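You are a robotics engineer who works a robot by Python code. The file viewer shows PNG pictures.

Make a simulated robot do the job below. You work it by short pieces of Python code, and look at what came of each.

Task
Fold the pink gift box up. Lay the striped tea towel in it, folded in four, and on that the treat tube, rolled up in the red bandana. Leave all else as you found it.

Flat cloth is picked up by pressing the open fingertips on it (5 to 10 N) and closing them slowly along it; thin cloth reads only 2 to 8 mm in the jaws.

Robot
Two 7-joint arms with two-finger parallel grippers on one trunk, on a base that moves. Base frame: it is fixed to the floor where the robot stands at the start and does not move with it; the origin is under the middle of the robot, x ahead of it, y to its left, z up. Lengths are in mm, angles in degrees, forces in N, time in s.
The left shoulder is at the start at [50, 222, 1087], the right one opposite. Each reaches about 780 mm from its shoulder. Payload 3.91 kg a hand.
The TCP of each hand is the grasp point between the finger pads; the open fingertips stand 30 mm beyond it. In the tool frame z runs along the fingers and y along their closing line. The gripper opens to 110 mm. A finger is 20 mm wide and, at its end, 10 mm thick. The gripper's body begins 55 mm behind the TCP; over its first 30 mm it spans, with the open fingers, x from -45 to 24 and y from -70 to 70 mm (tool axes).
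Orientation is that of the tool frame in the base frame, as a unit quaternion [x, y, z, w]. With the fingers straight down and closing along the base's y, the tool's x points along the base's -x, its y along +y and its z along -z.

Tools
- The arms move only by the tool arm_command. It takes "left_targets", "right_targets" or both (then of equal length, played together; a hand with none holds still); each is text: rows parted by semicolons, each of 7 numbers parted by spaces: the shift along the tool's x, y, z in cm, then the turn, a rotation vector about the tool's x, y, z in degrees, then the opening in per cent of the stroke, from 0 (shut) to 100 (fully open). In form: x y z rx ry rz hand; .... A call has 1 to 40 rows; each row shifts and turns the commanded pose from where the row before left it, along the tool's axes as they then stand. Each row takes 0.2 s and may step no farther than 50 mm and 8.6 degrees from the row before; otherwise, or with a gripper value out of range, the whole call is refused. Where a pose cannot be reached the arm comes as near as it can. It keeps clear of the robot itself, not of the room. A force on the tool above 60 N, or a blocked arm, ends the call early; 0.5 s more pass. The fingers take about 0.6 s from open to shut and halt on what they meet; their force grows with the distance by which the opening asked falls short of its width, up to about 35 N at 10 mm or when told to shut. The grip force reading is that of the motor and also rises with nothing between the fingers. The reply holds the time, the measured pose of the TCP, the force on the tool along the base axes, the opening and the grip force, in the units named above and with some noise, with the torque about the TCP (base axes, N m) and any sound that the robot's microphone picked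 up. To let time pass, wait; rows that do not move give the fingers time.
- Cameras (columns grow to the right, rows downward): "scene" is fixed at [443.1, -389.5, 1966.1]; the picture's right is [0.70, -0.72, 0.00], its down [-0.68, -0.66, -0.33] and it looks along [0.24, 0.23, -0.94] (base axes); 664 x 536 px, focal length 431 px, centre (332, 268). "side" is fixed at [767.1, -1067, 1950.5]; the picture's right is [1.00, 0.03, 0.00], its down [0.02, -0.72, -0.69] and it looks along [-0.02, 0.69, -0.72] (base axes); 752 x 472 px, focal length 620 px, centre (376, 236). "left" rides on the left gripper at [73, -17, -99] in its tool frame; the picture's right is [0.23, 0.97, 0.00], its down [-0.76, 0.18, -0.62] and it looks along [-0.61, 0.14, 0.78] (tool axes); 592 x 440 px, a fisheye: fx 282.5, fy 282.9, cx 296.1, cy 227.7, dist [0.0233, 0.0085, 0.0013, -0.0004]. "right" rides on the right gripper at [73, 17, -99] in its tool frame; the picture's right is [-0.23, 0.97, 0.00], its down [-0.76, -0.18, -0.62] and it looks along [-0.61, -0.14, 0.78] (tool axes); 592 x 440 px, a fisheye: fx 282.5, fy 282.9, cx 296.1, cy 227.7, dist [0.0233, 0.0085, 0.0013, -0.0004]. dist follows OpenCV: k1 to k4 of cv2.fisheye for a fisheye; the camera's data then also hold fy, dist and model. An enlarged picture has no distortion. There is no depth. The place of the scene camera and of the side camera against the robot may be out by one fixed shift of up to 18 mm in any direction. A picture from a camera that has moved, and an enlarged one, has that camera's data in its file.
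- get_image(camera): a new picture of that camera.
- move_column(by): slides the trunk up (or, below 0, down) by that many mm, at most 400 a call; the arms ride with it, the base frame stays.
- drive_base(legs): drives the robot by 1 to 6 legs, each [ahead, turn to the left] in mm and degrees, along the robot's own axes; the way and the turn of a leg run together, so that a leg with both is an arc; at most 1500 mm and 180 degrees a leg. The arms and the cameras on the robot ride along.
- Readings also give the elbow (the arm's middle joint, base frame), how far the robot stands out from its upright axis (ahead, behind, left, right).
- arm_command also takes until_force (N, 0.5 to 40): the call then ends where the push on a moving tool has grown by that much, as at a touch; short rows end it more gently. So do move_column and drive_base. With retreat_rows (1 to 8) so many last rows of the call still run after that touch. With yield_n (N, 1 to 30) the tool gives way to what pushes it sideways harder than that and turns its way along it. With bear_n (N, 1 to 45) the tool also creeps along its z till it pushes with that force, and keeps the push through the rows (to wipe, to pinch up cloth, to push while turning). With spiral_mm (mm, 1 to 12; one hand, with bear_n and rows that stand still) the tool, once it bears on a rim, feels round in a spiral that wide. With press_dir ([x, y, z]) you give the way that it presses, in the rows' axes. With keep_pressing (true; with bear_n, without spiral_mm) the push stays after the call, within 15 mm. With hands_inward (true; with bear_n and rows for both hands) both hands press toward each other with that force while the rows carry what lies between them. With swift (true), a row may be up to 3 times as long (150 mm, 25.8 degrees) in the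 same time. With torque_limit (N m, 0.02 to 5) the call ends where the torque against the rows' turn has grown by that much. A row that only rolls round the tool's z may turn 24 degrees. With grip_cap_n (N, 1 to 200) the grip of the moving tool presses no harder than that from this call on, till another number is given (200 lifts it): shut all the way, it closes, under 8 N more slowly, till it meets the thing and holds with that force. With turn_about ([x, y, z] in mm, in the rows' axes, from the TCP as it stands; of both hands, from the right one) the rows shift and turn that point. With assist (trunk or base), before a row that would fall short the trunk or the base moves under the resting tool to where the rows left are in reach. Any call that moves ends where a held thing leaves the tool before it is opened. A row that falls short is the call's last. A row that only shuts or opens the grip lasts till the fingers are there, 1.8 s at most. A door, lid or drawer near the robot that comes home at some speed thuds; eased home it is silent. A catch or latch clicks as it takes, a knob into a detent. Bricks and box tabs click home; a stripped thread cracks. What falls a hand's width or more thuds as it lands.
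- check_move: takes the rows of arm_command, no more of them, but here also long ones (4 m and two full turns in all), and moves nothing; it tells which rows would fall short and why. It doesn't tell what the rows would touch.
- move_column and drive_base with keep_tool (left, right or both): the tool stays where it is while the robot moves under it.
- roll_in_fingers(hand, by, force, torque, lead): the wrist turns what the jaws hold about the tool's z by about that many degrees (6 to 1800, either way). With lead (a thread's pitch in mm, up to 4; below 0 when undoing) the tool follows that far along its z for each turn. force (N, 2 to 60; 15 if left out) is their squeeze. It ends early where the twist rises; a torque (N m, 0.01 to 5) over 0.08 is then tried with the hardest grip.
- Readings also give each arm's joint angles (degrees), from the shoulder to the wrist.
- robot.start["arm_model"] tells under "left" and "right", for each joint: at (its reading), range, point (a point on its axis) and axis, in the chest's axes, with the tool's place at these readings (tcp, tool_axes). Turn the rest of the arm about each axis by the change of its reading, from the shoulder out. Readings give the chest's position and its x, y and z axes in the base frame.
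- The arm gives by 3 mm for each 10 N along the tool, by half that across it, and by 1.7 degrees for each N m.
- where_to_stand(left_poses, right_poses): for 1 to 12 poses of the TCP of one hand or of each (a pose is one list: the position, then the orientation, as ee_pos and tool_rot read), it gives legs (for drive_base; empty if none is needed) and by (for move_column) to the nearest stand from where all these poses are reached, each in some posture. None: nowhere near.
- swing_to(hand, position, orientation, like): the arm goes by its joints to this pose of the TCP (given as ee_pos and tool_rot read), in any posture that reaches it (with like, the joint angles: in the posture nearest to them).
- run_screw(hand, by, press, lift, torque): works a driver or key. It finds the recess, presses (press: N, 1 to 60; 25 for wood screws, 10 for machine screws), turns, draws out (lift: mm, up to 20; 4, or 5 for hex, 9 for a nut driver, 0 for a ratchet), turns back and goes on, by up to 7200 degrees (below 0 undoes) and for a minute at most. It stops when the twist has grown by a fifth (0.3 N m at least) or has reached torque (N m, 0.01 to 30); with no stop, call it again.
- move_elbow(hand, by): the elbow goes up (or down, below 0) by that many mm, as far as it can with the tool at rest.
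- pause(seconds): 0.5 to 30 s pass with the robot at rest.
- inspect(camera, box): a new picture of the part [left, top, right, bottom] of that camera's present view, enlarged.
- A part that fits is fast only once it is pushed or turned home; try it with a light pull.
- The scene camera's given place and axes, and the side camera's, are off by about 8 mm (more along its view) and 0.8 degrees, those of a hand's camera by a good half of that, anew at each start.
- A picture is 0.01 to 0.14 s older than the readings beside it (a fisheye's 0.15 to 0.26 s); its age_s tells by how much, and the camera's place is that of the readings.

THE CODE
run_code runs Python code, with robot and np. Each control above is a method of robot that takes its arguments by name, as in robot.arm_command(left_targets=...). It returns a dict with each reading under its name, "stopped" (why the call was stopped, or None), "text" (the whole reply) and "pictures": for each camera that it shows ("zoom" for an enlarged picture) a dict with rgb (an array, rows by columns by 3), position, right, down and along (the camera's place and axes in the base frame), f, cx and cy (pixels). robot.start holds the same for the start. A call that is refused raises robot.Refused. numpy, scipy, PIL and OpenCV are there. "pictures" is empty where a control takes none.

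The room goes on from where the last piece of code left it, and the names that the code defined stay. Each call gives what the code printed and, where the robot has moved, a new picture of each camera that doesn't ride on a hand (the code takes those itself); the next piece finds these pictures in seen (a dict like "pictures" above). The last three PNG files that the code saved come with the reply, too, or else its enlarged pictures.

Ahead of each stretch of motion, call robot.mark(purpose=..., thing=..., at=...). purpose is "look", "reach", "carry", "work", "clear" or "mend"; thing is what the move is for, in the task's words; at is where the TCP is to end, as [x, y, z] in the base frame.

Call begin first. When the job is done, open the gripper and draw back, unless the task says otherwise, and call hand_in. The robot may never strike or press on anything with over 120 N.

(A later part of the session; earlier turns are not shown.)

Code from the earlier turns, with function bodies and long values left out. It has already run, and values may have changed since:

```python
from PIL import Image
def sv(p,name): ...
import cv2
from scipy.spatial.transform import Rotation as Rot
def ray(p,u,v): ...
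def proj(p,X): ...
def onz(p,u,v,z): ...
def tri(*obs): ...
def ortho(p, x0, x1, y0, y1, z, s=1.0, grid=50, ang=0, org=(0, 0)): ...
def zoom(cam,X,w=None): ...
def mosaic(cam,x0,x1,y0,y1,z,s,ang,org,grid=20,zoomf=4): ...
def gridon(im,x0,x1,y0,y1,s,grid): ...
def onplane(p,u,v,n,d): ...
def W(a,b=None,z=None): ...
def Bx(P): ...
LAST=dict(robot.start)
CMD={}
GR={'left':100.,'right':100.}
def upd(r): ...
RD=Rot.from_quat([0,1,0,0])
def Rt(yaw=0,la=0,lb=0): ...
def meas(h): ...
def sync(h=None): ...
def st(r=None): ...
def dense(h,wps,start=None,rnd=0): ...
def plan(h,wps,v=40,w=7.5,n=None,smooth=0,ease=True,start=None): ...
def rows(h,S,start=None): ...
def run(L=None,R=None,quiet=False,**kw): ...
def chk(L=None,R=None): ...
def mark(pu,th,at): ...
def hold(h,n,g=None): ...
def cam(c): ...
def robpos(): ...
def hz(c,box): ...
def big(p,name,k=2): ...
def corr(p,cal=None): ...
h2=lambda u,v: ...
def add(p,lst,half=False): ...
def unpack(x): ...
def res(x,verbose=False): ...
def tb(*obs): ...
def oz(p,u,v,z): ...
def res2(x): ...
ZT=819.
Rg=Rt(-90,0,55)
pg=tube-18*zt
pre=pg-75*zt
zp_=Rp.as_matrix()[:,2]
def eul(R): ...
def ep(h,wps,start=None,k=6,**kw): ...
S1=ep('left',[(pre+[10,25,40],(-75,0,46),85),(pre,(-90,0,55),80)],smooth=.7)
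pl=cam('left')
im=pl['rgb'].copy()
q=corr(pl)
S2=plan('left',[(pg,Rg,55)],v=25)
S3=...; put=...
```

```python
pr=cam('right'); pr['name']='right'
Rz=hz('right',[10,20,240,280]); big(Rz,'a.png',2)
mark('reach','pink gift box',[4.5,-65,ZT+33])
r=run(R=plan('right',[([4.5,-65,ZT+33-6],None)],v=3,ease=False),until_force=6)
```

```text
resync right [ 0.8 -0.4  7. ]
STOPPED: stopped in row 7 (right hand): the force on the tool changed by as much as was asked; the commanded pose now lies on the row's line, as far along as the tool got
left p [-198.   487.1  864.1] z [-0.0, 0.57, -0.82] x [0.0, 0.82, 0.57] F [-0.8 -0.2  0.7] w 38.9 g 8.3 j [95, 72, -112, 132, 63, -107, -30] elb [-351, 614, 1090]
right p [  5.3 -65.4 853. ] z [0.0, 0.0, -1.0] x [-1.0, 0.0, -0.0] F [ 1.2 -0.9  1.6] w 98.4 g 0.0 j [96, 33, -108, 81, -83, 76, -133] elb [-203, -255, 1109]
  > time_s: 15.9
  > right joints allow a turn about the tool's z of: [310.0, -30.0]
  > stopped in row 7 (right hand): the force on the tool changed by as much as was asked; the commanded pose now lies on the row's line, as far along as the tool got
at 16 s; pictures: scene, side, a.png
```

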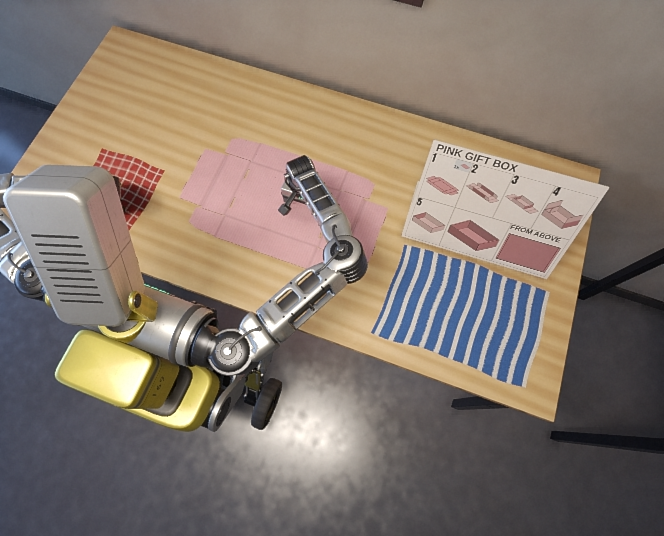

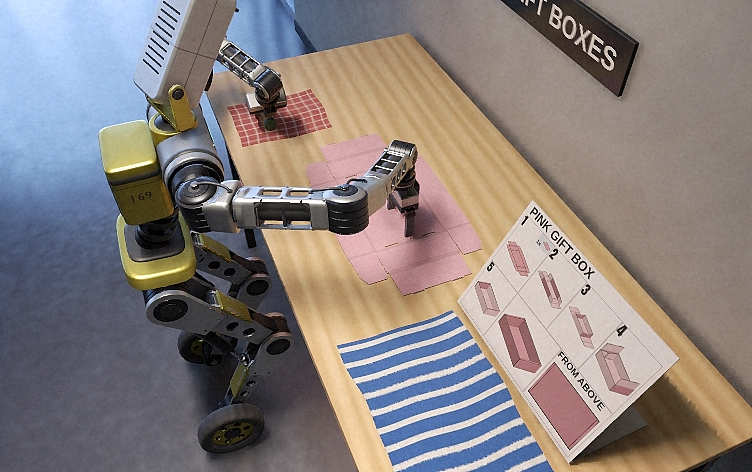

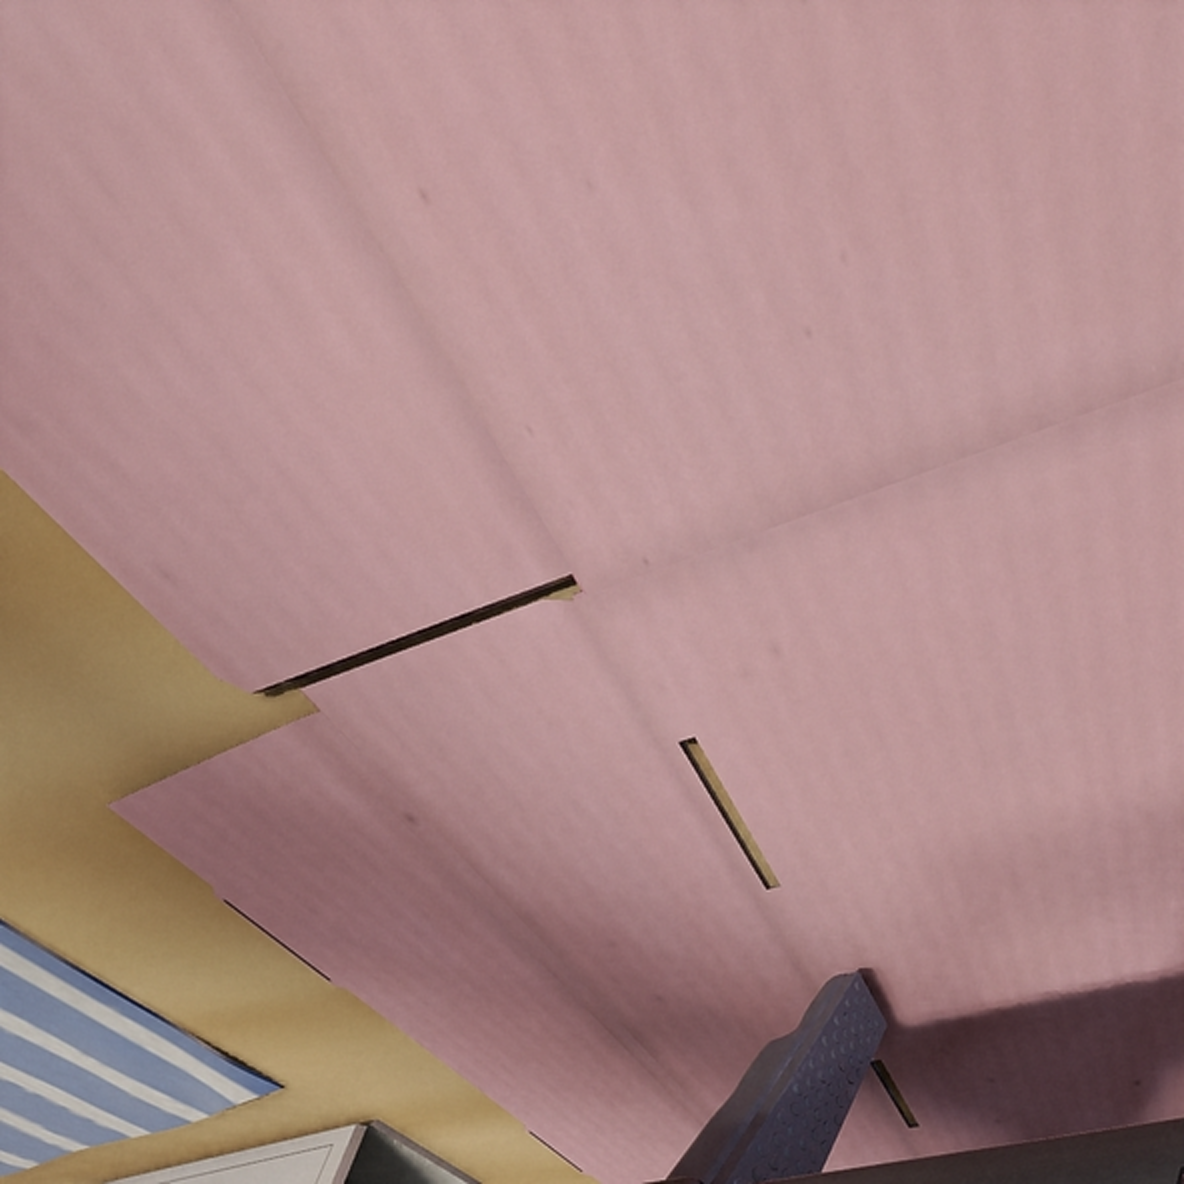

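```python
ZT=820.
p,R_=CMD['left']
mark('carry','treat tube',[p[0],p[1],855])
r=run(L=plan('left',[([p[0],p[1],854.3],None)],v=3,ease=False),until_force=5)
p,R_=CMD['left']
mark('clear','treat tube',p+[0,-20,50])
r=run(L=[(p,R_,42),(p,R_,55)]+plan('left',[(p+[0,-22,55],None,75)],v=25)[0:0]+[(q,Q,65) for q,Q,g in plan('left',[(p+[0,-22,55],None)],v=25)])
sv(cam('left'),'a.png')
```

```text
resync left [-0.2 -0.1  1.7]
STOPPED: stopped in row 4 (left hand): the force on the tool changed by as much as was asked; the commanded pose now lies on the row's line, as far along as the tool got
left p [-198.2  487.   856. ] z [-0.0, 0.57, -0.82] x [0.0, 0.82, 0.57] F [-0.5 -0.9  3.1] w 38.9 g 8.7 j [94, 72, -112, 132, 62, -106, -29] elb [-349, 613, 1088]
right p [  5.2 -65.4 853. ] z [0.0, 0.0, -1.0] x [-1.0, 0.0, -0.0] F [ 1.2 -0.8  1.2] w 98.4 g 0.1 j [96, 33, -108, 81, -83, 76, -133] elb [-203, -255, 1110]
  > time_s: 17.5
  > left joints allow a turn about the tool's z of: [140.0, -200.0]
  > stopped in row 4 (left hand): the force on the tool changed by as much as was asked; the commanded pose now lies on the row's line, as far along as the tool got
left p [-197.5  465.4  910.3] z [0.0, 0.57, -0.82] x [0.0, 0.82, 0.57] F [-0.7 -0.9  0.3] w 72.0 g 0.1 j [99, 69, -105, 134, 72, -114, -28] elb [-337, 607, 1103]
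right p [  5.2 -65.3 853. ] z [0.0, 0.0, -1.0] x [-1.0, 0.0, -0.0] F [ 0.9 -0.9  1.1] w 98.4 g 0.0 j [96, 33, -108, 81, -83, 76, -133] elb [-203, -255, 1110]
  > time_s: 19.6
  > left joints allow a turn about the tool's z of: [140.0, -200.0]
at 20 s; pictures: scene, side, a.png
```

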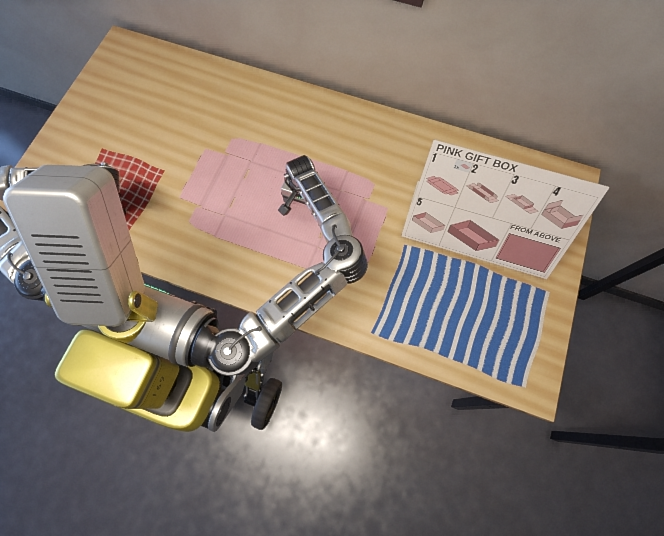

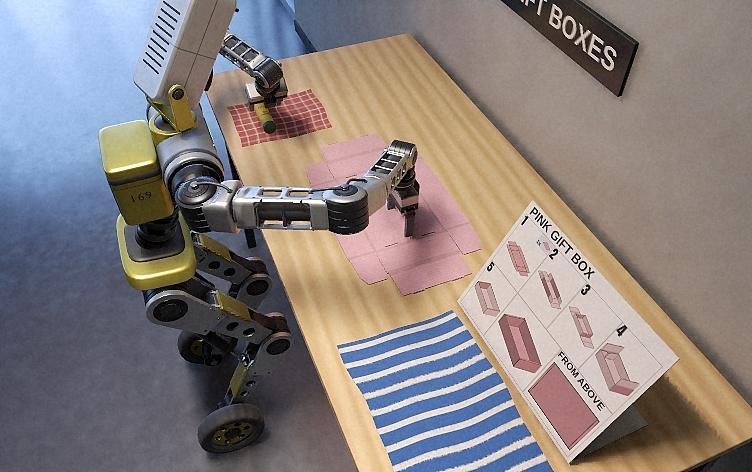

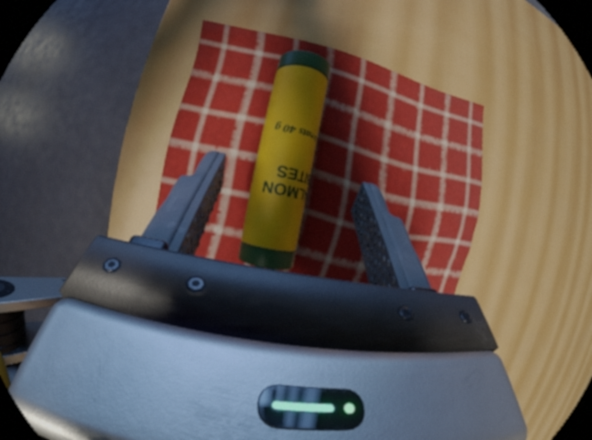

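```python
def hc(c):
    p=cam(c); p['name']=c; return p
def bortho(p,a0,a1,b0,b1,z,s=2,grid=20):
    q=corr(p); A=np.arange(a1,a0,-1/s); B=np.arange(b1,b0,-1/s); X,Y=np.meshgrid(A,B,indexing='ij')
    uv=(proj(q,W(np.stack([X,Y,np.full_like(X,z)],-1)))-0.5).astype(np.float32)
    return gridon(cv2.remap(p['rgb'],uv[...,0],uv[...,1],cv2.INTER_CUBIC),a0,a1,b0,b1,s,grid)
p1=hc('left'); r=upd(robot.pause(seconds=1.5)); p2=hc('left')
Image.fromarray(np.hstack([bortho(p,-330,-90,400,640,841) for p in(p1,p2)])).save('a.png'); print(r['time_s'])
```

```text
21.1
at 21 s; pictures: scene, side, a.png
```

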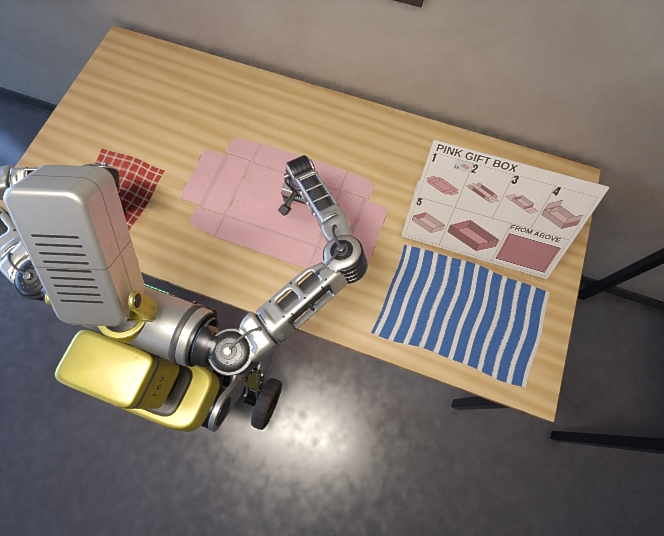

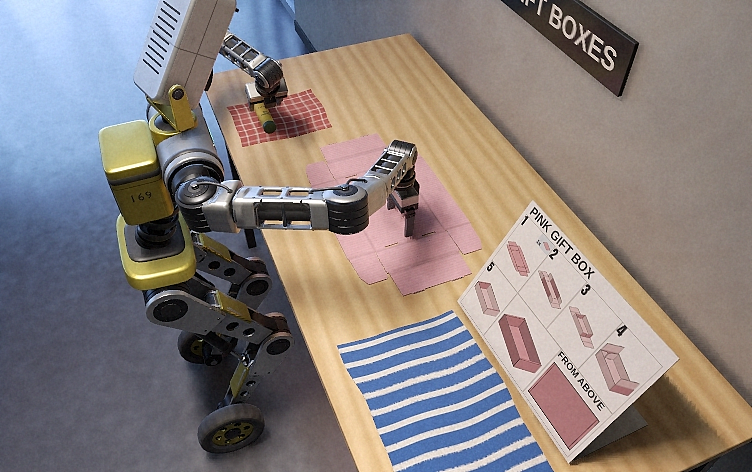

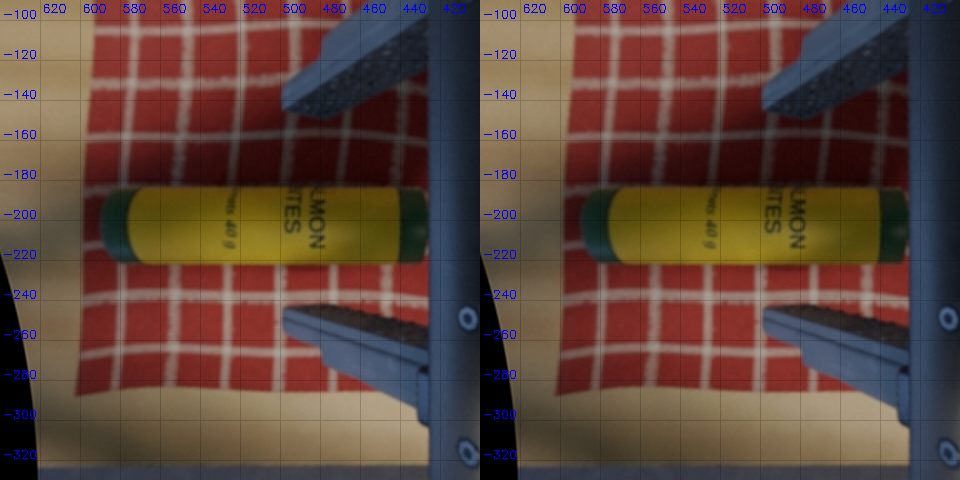

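```python
def tipp(h_R,tip,side,wd=110,z=30,x=0):
    """TCP so that the pad edge (side=+1/-1 along tool y) is at tip"""
    return np.array(tip,float)-h_R.apply([x,side*wd/2,z])
a0,b0=-115.,55.
p,R_=CMD['right']; tgt=p+[a0-4.5,b0-9.8,-2.8]
Rf=Rt(-90,3,0)
hov=tipp(Rf,[a0+169+7,b0+65,ZT+22],1)
SL=ep('left',[([-170,400,945],(-90,0,-20),85),(hov+[0,40,25],(-90,3,0),100),(hov,(-90,3,0),100)],smooth=.8)
SR=[(p+[0,0,-2.8],R_,90)]+plan('right',[(tgt,None)],n=8,start=(p+[0,0,-2.8],R_))
print(len(SL)); chk(L=SL,R=SR)
mark('carry','pink gift box',tgt)
r=run(L=SL,R=SR)
Image.fromarray(bortho(hc('left'),-150,110,0,300,823,3)).save('a.png');Image.fromarray(bortho(hc('right'),-300,110,-270,380,823,1.5)).save('b.png')
```

```text
12
every row is in reach
left p [  8.2 119.7 873.7] z [-0.05, 0.01, -1.0] x [0.0, 1.0, 0.0] F [-0.6  0.2  1.1] w 109.9 g 0.0 j [90, 5, -94, 60, 94, -88, -35] elb [-163, 343, 1083]
right p [-113.4  -20.2  852.8] z [0.01, 0.0, -1.0] x [-1.0, 0.01, -0.01] F [ 4.4 -0.5  6.3] w 98.4 g 0.1 j [100, 38, -110, 112, -88, 74, -108] elb [-219, -278, 1122]
  > time_s: 23.9
  > left joints allow a turn about the tool's z of: [130.0, -210.0]
  > right joints allow a turn about the tool's z of: [280.0, -60.0]
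at 24 s; pictures: scene, side, a.png, b.png
```

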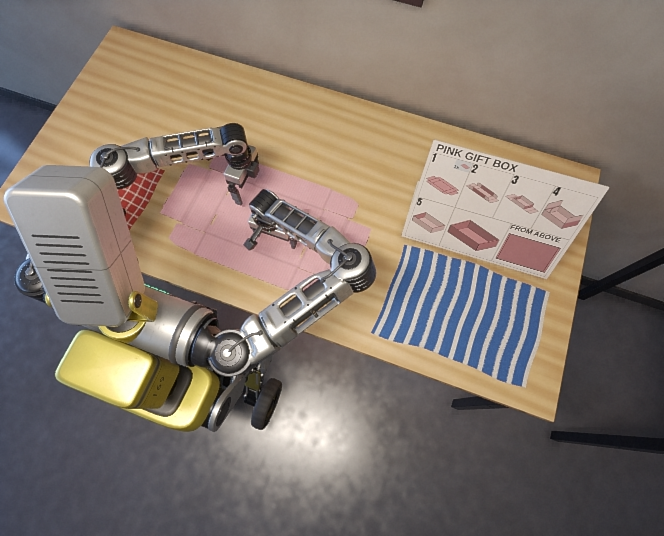

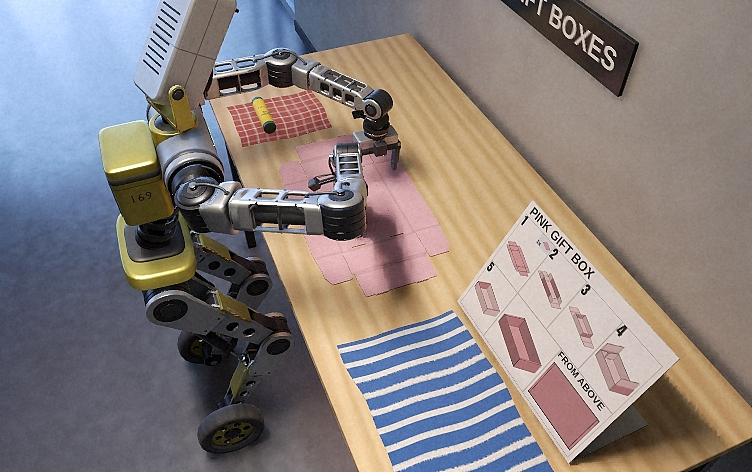

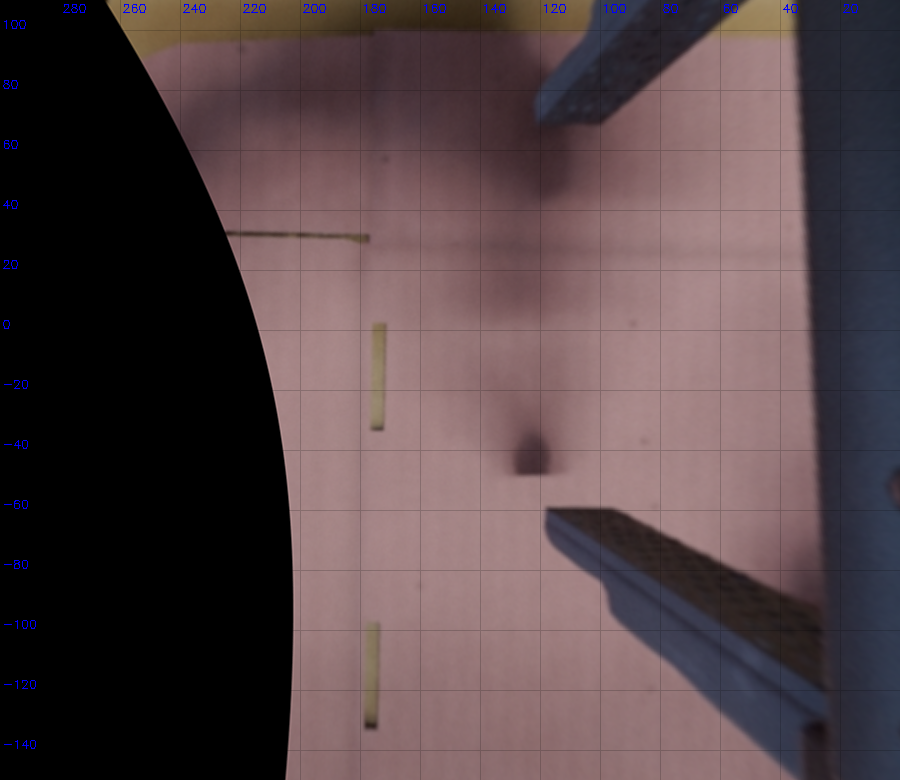

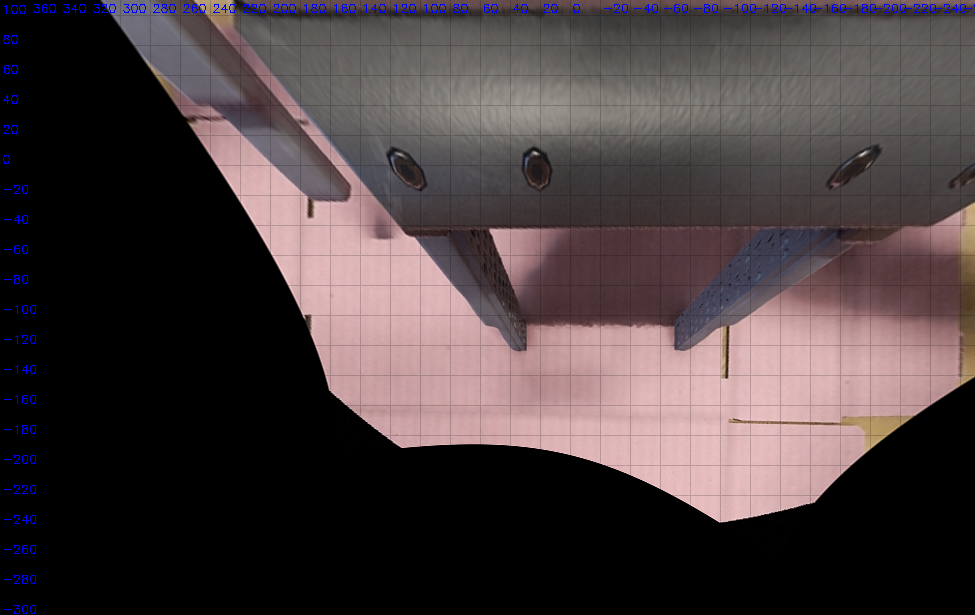

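```python
p,R_=CMD['right']
mark('mend','pink gift box',[-106,-38,853])
r=run(R=plan('right',[([-110,-22,858],None),([-68,-38,858],None),([-64,-38,852],None)],v=18),quiet=True)
p,R_=CMD['right']
r=run(R=hold('right',3)+plan('right',[(p+[-45,0,0],None)],v=9),bear_n=14,keep_pressing=True)
Image.fromarray(bortho(hc('left'),-150,110,0,300,823,3)).save('a.png');Image.fromarray(bortho(hc('right'),-300,110,-270,380,823,1.5)).save('b.png')
```

```text
resync right [3.5 1.1 0.8]
left p [  8.  120.5 874.1] z [-0.05, 0.0, -1.0] x [0.0, 1.0, 0.0] F [0.4 0.2 0.9] w 109.9 g 0.0 j [90, 6, -94, 61, 94, -88, -35] elb [-162, 344, 1083]
right p [-105.5  -36.9  852.8] z [0.02, 0.0, -1.0] x [-1.0, 0.01, -0.02] F [ 6.9  0.8 14.9] w 98.4 g 0.0 j [99, 41, -110, 111, -89, 74, -111] elb [-228, -290, 1117]
  > time_s: 27.6
  > right joints allow a turn about the tool's z of: [280.0, -60.0]
at 28 s; pictures: scene, side, a.png, b.png
```

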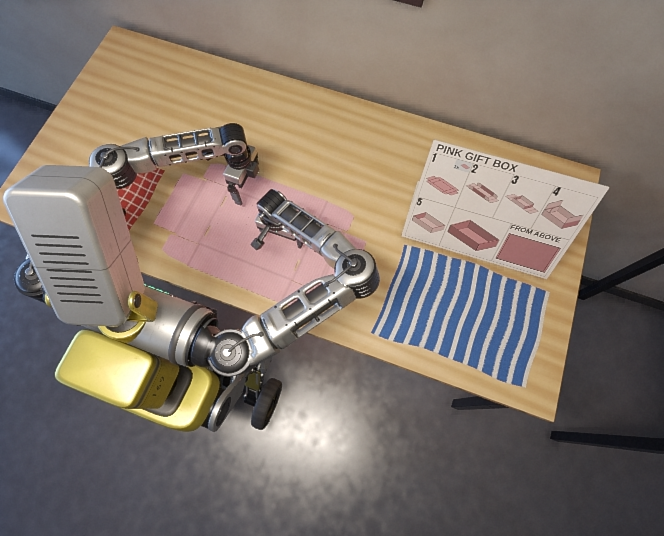

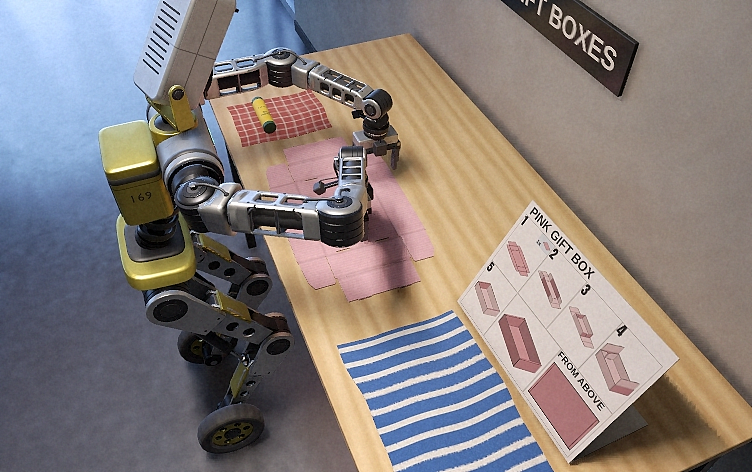

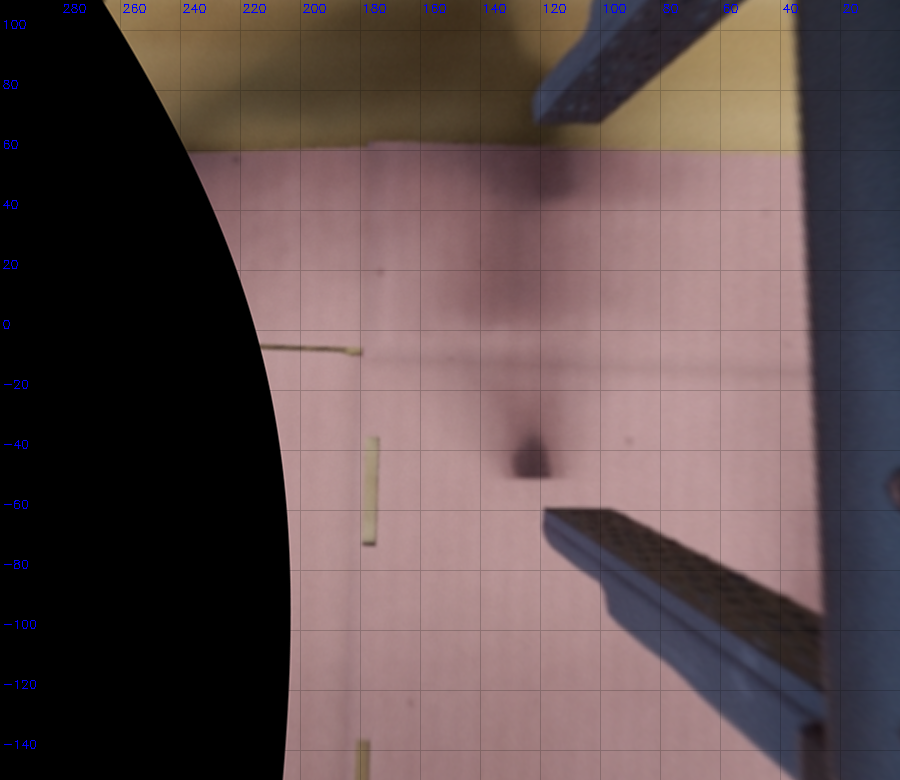

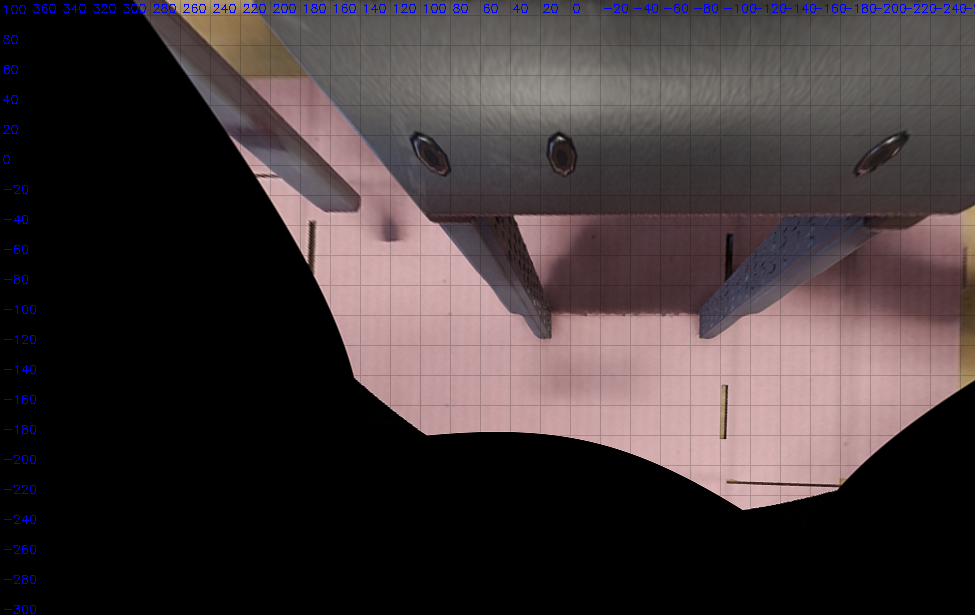

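```python
BOX=[-109.,38.,-2.0]
def BL(a,b,z):
    t=np.radians(BOX[2]); return np.array([BOX[0]+a*np.cos(t)-b*np.sin(t),BOX[1]+a*np.sin(t)+b*np.cos(t),ZT+z])
def LB(p):
    t=np.radians(BOX[2]); d=np.array(p,float)-[BOX[0],BOX[1],ZT]; return np.array([d[0]*np.cos(t)+d[1]*np.sin(t),-d[0]*np.sin(t)+d[1]*np.cos(t),d[2]])
def RL(yaw,la=0,lb=0): return Rot.from_euler('z',BOX[2],degrees=True)*Rt(yaw,la,lb)
def padloc(h,side,x=0):
    p,R=meas(h); return LB(p+R.apply([x,side*LAST[h+'_gripper_width']/2,30]))
p,R_=CMD['right']
mark('work','pink gift box',p)
r=run(R=[(p+[4,0,0],R_,90)]*4,bear_n=20,keep_pressing=True)
Rf=RL(-90,3,0)
mark('reach','pink gift box',tipp(Rf,BL(174,70,0),1))
r=run(L=plan('left',[(tipp(Rf,BL(174,70,6),1),Rf)],v=12)+plan('left',[(tipp(Rf,BL(174,70,-3),1),Rf)],v=2.5,ease=False,start=(tipp(Rf,BL(174,70,6),1),Rf)),until_force=5)
print(padloc('left',1),padloc('left',-1))
z=hz('left',[330,120,500,260]); big(z,'a.png',1.5)
```

```text
resync right [-3.8  0.  -0.1]
left p [  7.3 120.3 874.6] z [-0.05, 0.01, -1.0] x [0.0, 1.0, 0.01] F [ 0.9 -0.2  0.2] w 109.9 g 0.1 j [90, 6, -94, 61, 94, -88, -35] elb [-162, 344, 1083]
right p [-105.3  -36.9  852.7] z [0.01, 0.0, -1.0] x [-1.0, 0.01, -0.01] F [-0.1 -1.9 20.2] w 98.4 g 0.1 j [99, 41, -110, 111, -89, 74, -111] elb [-227, -290, 1117]
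  > time_s: 28.6
  > right joints allow a turn about the tool's z of: [280.0, -60.0]
resync left [0.6 0.5 3.1]
STOPPED: stopped in row 6 (left hand): the force on the tool changed by as much as was asked; the commanded pose now lies on the row's line, as far along as the tool got
left p [ 14.6 104.3 852.9] z [-0.05, 0.0, -1.0] x [0.03, 1.0, -0.0] F [0.9 0.8 1.9] w 109.9 g 0.3 j [87, 1, -95, 54, 92, -86, -39] elb [-163, 321, 1069]
right p [-105.3  -36.9  852.7] z [0.01, 0.0, -1.0] x [-1.0, 0.01, -0.01] F [-0.2 -1.7 19.8] w 98.4 g 0.0 j [99, 41, -110, 111, -89, 74, -111] elb [-227, -290, 1117]
  > time_s: 31.2
  > left joints allow a turn about the tool's z of: [130.0, -210.0]
  > stopped in row 6 (left hand): the force on the tool changed by as much as was asked; the commanded pose now lies on the row's line, as far along as the tool got
[174.6  70.7   0.3] [64.9 70.4  5.6]
at 31 s; pictures: scene, side, a.png
```

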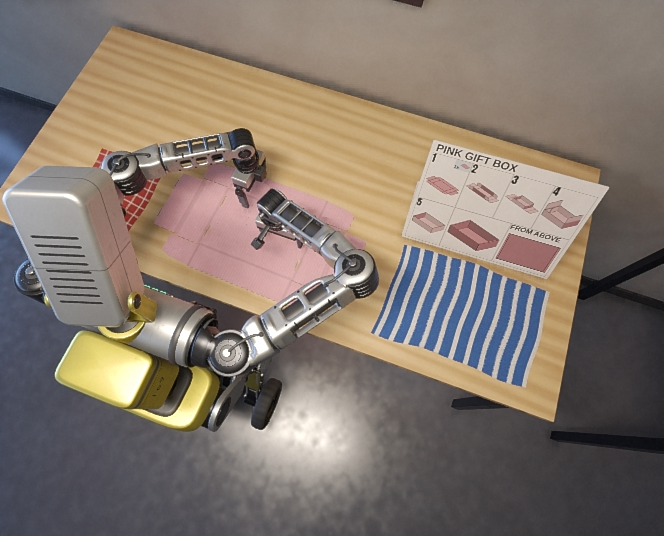

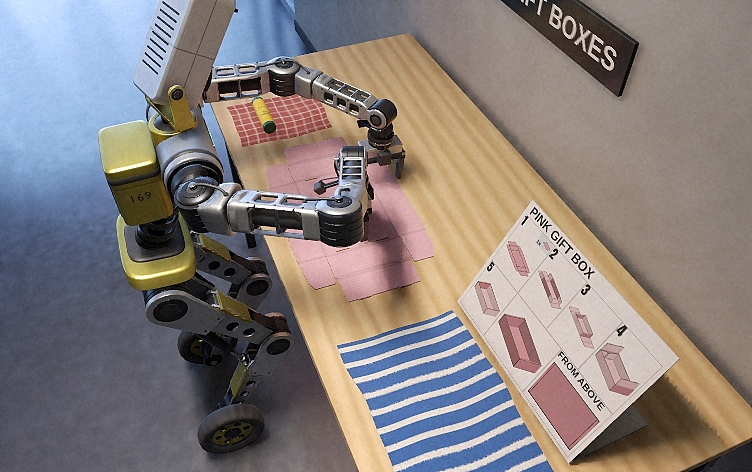

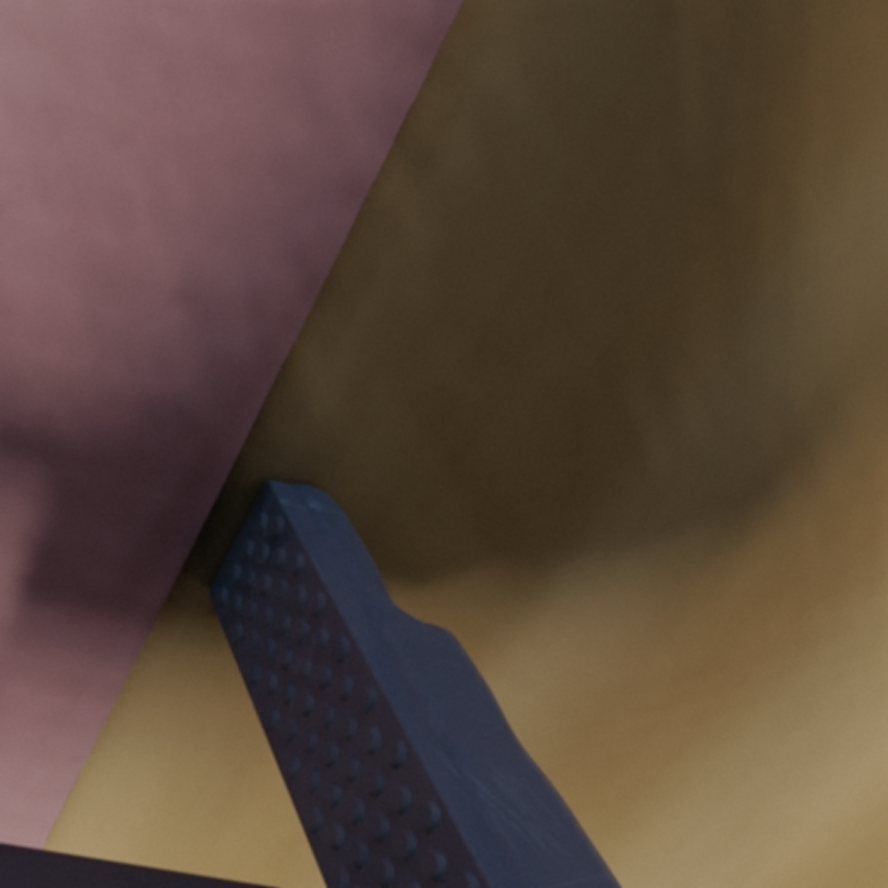

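```python
z=corr(z); print([LB(Bx(onz(z,u/1.5,v/1.5,823))) for u,v in[(462,0),(240,458),(48,845)]])
mark('work','pink gift box',tipp(Rf,BL(165.5,70,.6),1))
r=run(L=plan('left',[(tipp(Rf,BL(172,70,.8),1),Rf),(tipp(Rf,BL(165.5,70,.6),1),Rf)],v=3,ease=False)+[(tipp(Rf,BL(165.5,70,.6),1),Rf,100)])
print(padloc('left',1))
```

```text
[array([166.4, 137.3,   3. ]), array([167.3,  83.9,   3. ]), array([167.7,   7.1,   3. ])]
left p [  7.5 104.6 853.5] z [-0.04, 0.0, -1.0] x [0.03, 1.0, 0.0] F [ 5.9  0.5 -0.2] w 109.9 g 0.7 j [87, 3, -94, 58, 92, -86, -36] elb [-163, 329, 1070]
right p [-105.6  -36.7  852.7] z [0.01, 0.01, -1.0] x [-1.0, 0.0, -0.01] F [-3.1 -2.5 21. ] w 98.4 g 0.0 j [99, 41, -110, 111, -88, 74, -112] elb [-226, -289, 1117]
  > time_s: 32.3
  > left joints allow a turn about the tool's z of: [130.0, -210.0]
[167.7  70.9   1.2]
at 32 s; pictures: scene, side
```

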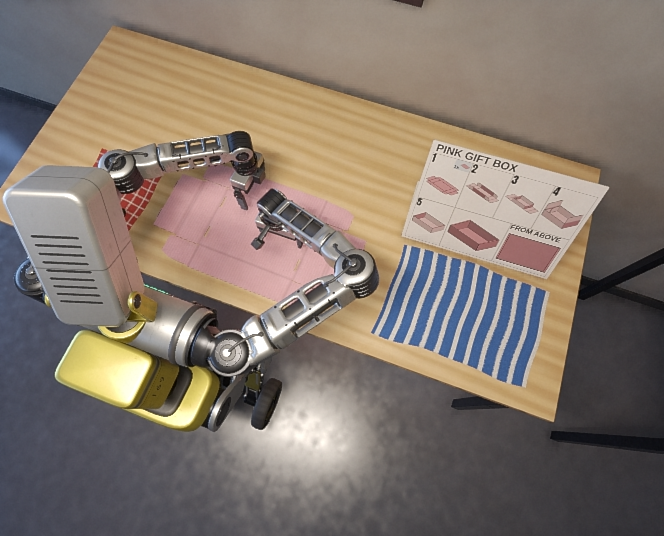

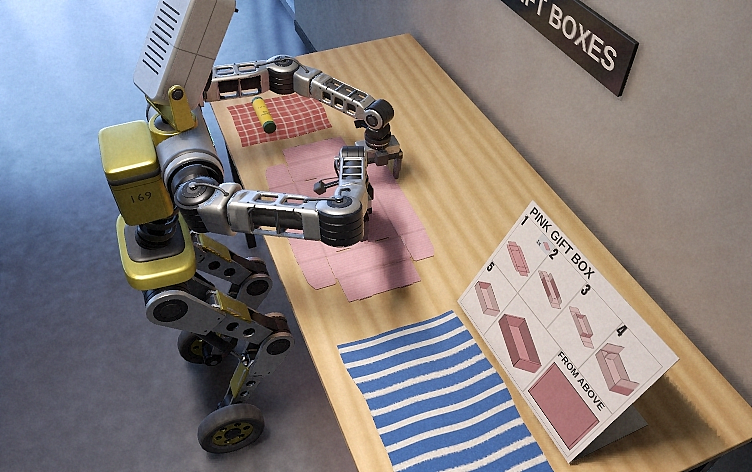

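```python
def arcpts(c,R,phis,t=1.5): return [(c+R*np.cos(np.radians(f))+t*np.sin(np.radians(f)),0.3+R*np.sin(np.radians(f))) for f in phis]
S=[(tipp(Rf,BL(a,70,z),1),Rf,100) for a,z in arcpts(95.5,69,[0,2,6,11,17,23,29,34])]
mark('work','pink gift box',S[-1][0])
r=run(L=S); print(padloc('left',1))
sv(cam('left'),'a.png'); sv(robot.inspect(camera='side',box=[260,110,460,310])['pictures']['zoom'],'b.png')
```

```text
left p [ -6.3 103.9 890. ] z [-0.05, 0.0, -1.0] x [0.04, 1.0, 0.0] F [-0.4 -0.1  0.3] w 109.9 g 0.1 j [90, 4, -92, 63, 94, -90, -34] elb [-163, 337, 1087]
right p [-105.7  -36.6  852.7] z [0.01, 0.01, -1.0] x [-1.0, -0.0, -0.01] F [-2.9 -2.  20.3] w 98.2 g 0.1 j [99, 41, -110, 111, -88, 74, -112] elb [-226, -289, 1117]
  > time_s: 34.9
  > left joints allow a turn about the tool's z of: [130.0, -210.0]
[153.6  69.4  37.1]
at 35 s; pictures: scene, side, a.png, b.png
```

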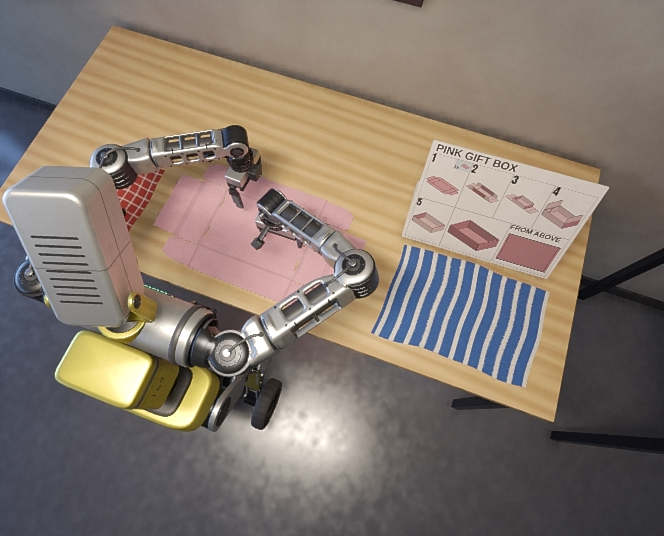

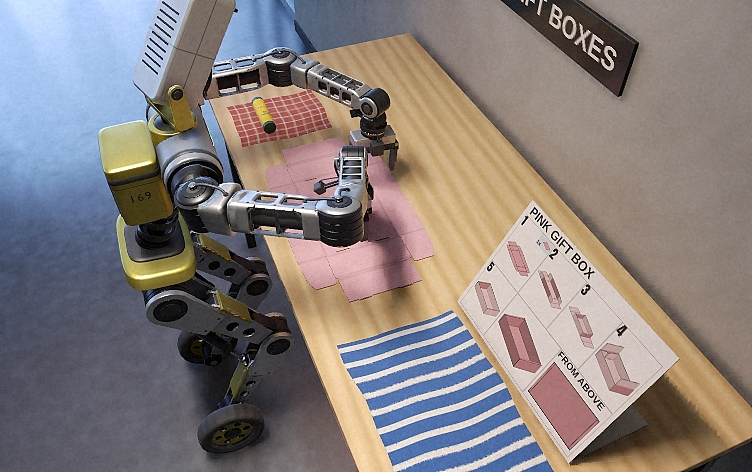

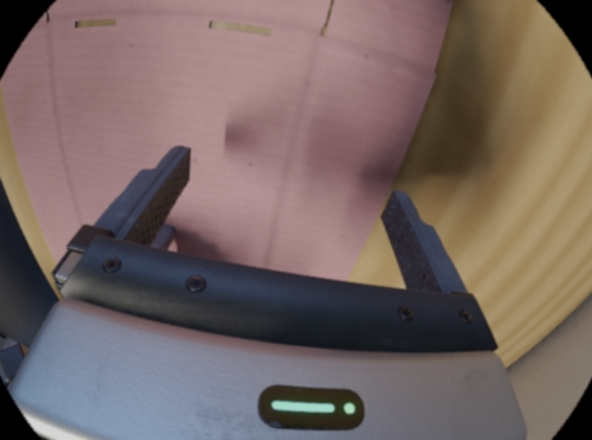

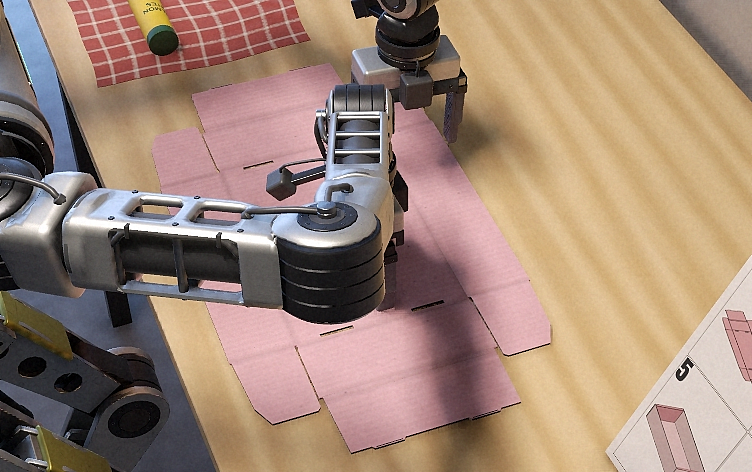

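```python
mark('mend','pink gift box',tipp(Rf,BL(162,58,6),1))
r=run(R=hold('right',3),bear_n=30,keep_pressing=True,quiet=True)
T=lambda a,z,b=58:(tipp(Rf,BL(a,b,z),1),Rf,100)
S=plan('left',[T(174,18),T(174,4)],v=18,smooth=.5)+[T(173.5,0.5),T(172,-.2),T(169,-.2),T(166,-.2),T(163.5,-.2),T(162,-.2),T(162,-.2)]
r=run(L=S); print(padloc('left',1))
z0=hz('left',[330,120,500,260])
r=run(L=[T(162,1),T(162,2.5),T(161.9,4),T(161.8,6),T(161.6,8)]); print(padloc('left',1))
z1=hz('left',[330,120,500,260]); Image.fromarray(np.hstack([z0['rgb'],z1['rgb']])).save('a.png')
sv(robot.inspect(camera='side',box=[340,190,465,290])['pictures']['zoom'],'b.png')
```

```text
left p [  5.3  91.9 852.1] z [-0.04, 0.0, -1.0] x [0.04, 1.0, -0.0] F [ 8.6 -1.3  1.6] w 109.9 g 0.6 j [86, 0, -93, 56, 90, -87, -36] elb [-164, 318, 1065]
right p [-105.8  -36.5  852.7] z [0.01, 0.01, -1.0] x [-1.0, -0.0, -0.01] F [-4.7 -1.3 29. ] w 97.9 g 0.1 j [99, 41, -109, 111, -88, 74, -112] elb [-226, -289, 1116]
  > time_s: 38.1
  > left joints allow a turn about the tool's z of: [130.0, -210.0]
[166.2  57.7   0.1]
left p [  4.5  92.5 859. ] z [-0.04, 0.0, -1.0] x [0.03, 1.0, 0.0] F [ 9.3 -0.7 -2.3] w 109.9 g 0.3 j [88, 1, -95, 56, 93, -87, -36] elb [-164, 318, 1073]
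right p [-105.9  -36.4  852.6] z [0.0, 0.01, -1.0] x [-1.0, -0.0, -0.0] F [-5.8 -1.8 29.4] w 97.9 g 0.0 j [99, 41, -109, 111, -88, 75, -112] elb [-227, -290, 1114]
  > time_s: 39.4
  > left joints allow a turn about the tool's z of: [130.0, -210.0]
[165.2  58.4   6.7]
at 39 s; pictures: scene, side, a.png, b.png
```

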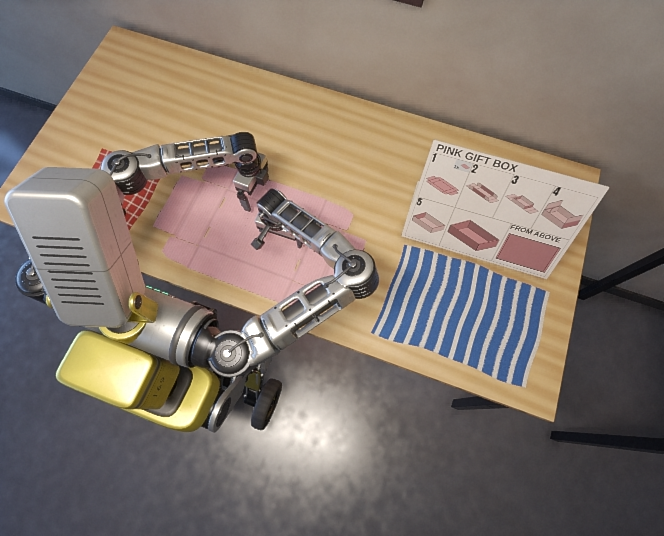

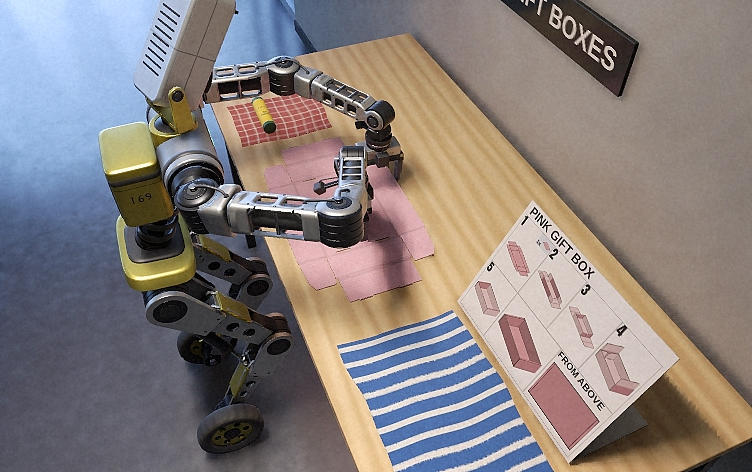

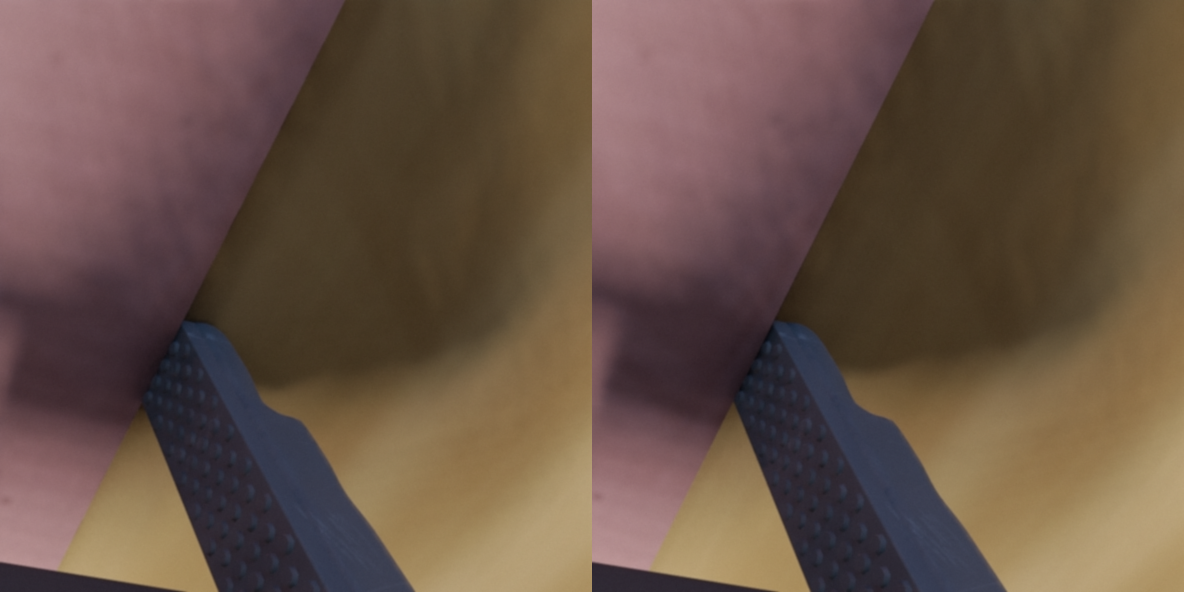

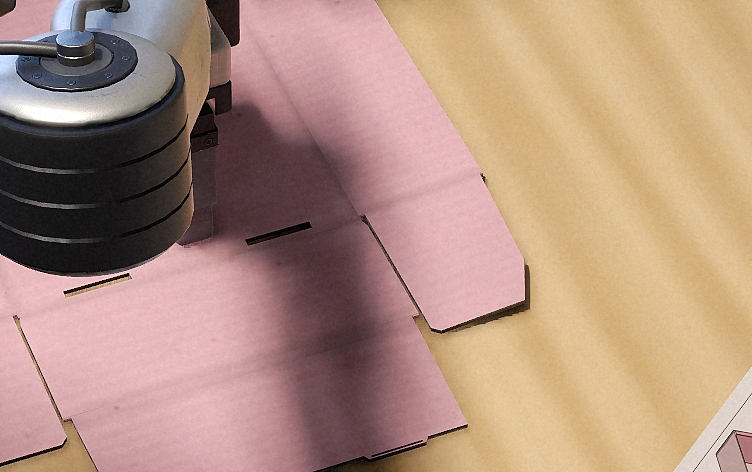

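```python
S=[T(a,z) for a,z in arcpts(95.5,66.3,[10,14,19,24,30,36,42,47],t=1.0)]
mark('work','pink gift box',S[-1][0])
r=run(L=S); print(padloc('left',1))
sv(cam('left'),'a.png'); sv(robot.inspect(camera='side',box=[260,110,460,310])['pictures']['zoom'],'b.png')
```

```text
left p [-15.2  93.7 901.4] z [-0.04, 0.0, -1.0] x [0.03, 1.0, -0.0] F [ 9.9 -0.5  1.3] w 109.9 g 0.6 j [92, 4, -92, 65, 95, -90, -30] elb [-162, 336, 1094]
right p [-106.3  -36.1  852.6] z [0.0, 0.01, -1.0] x [-1.0, -0.01, -0.0] F [-6.1 -0.8 29.4] w 97.9 g 0.0 j [99, 41, -109, 111, -88, 75, -112] elb [-227, -290, 1114]
  > time_s: 41.4
  > left joints allow a turn about the tool's z of: [140.0, -200.0]
[145.6  59.1  49.4]
at 41 s; pictures: scene, side, a.png, b.png
```

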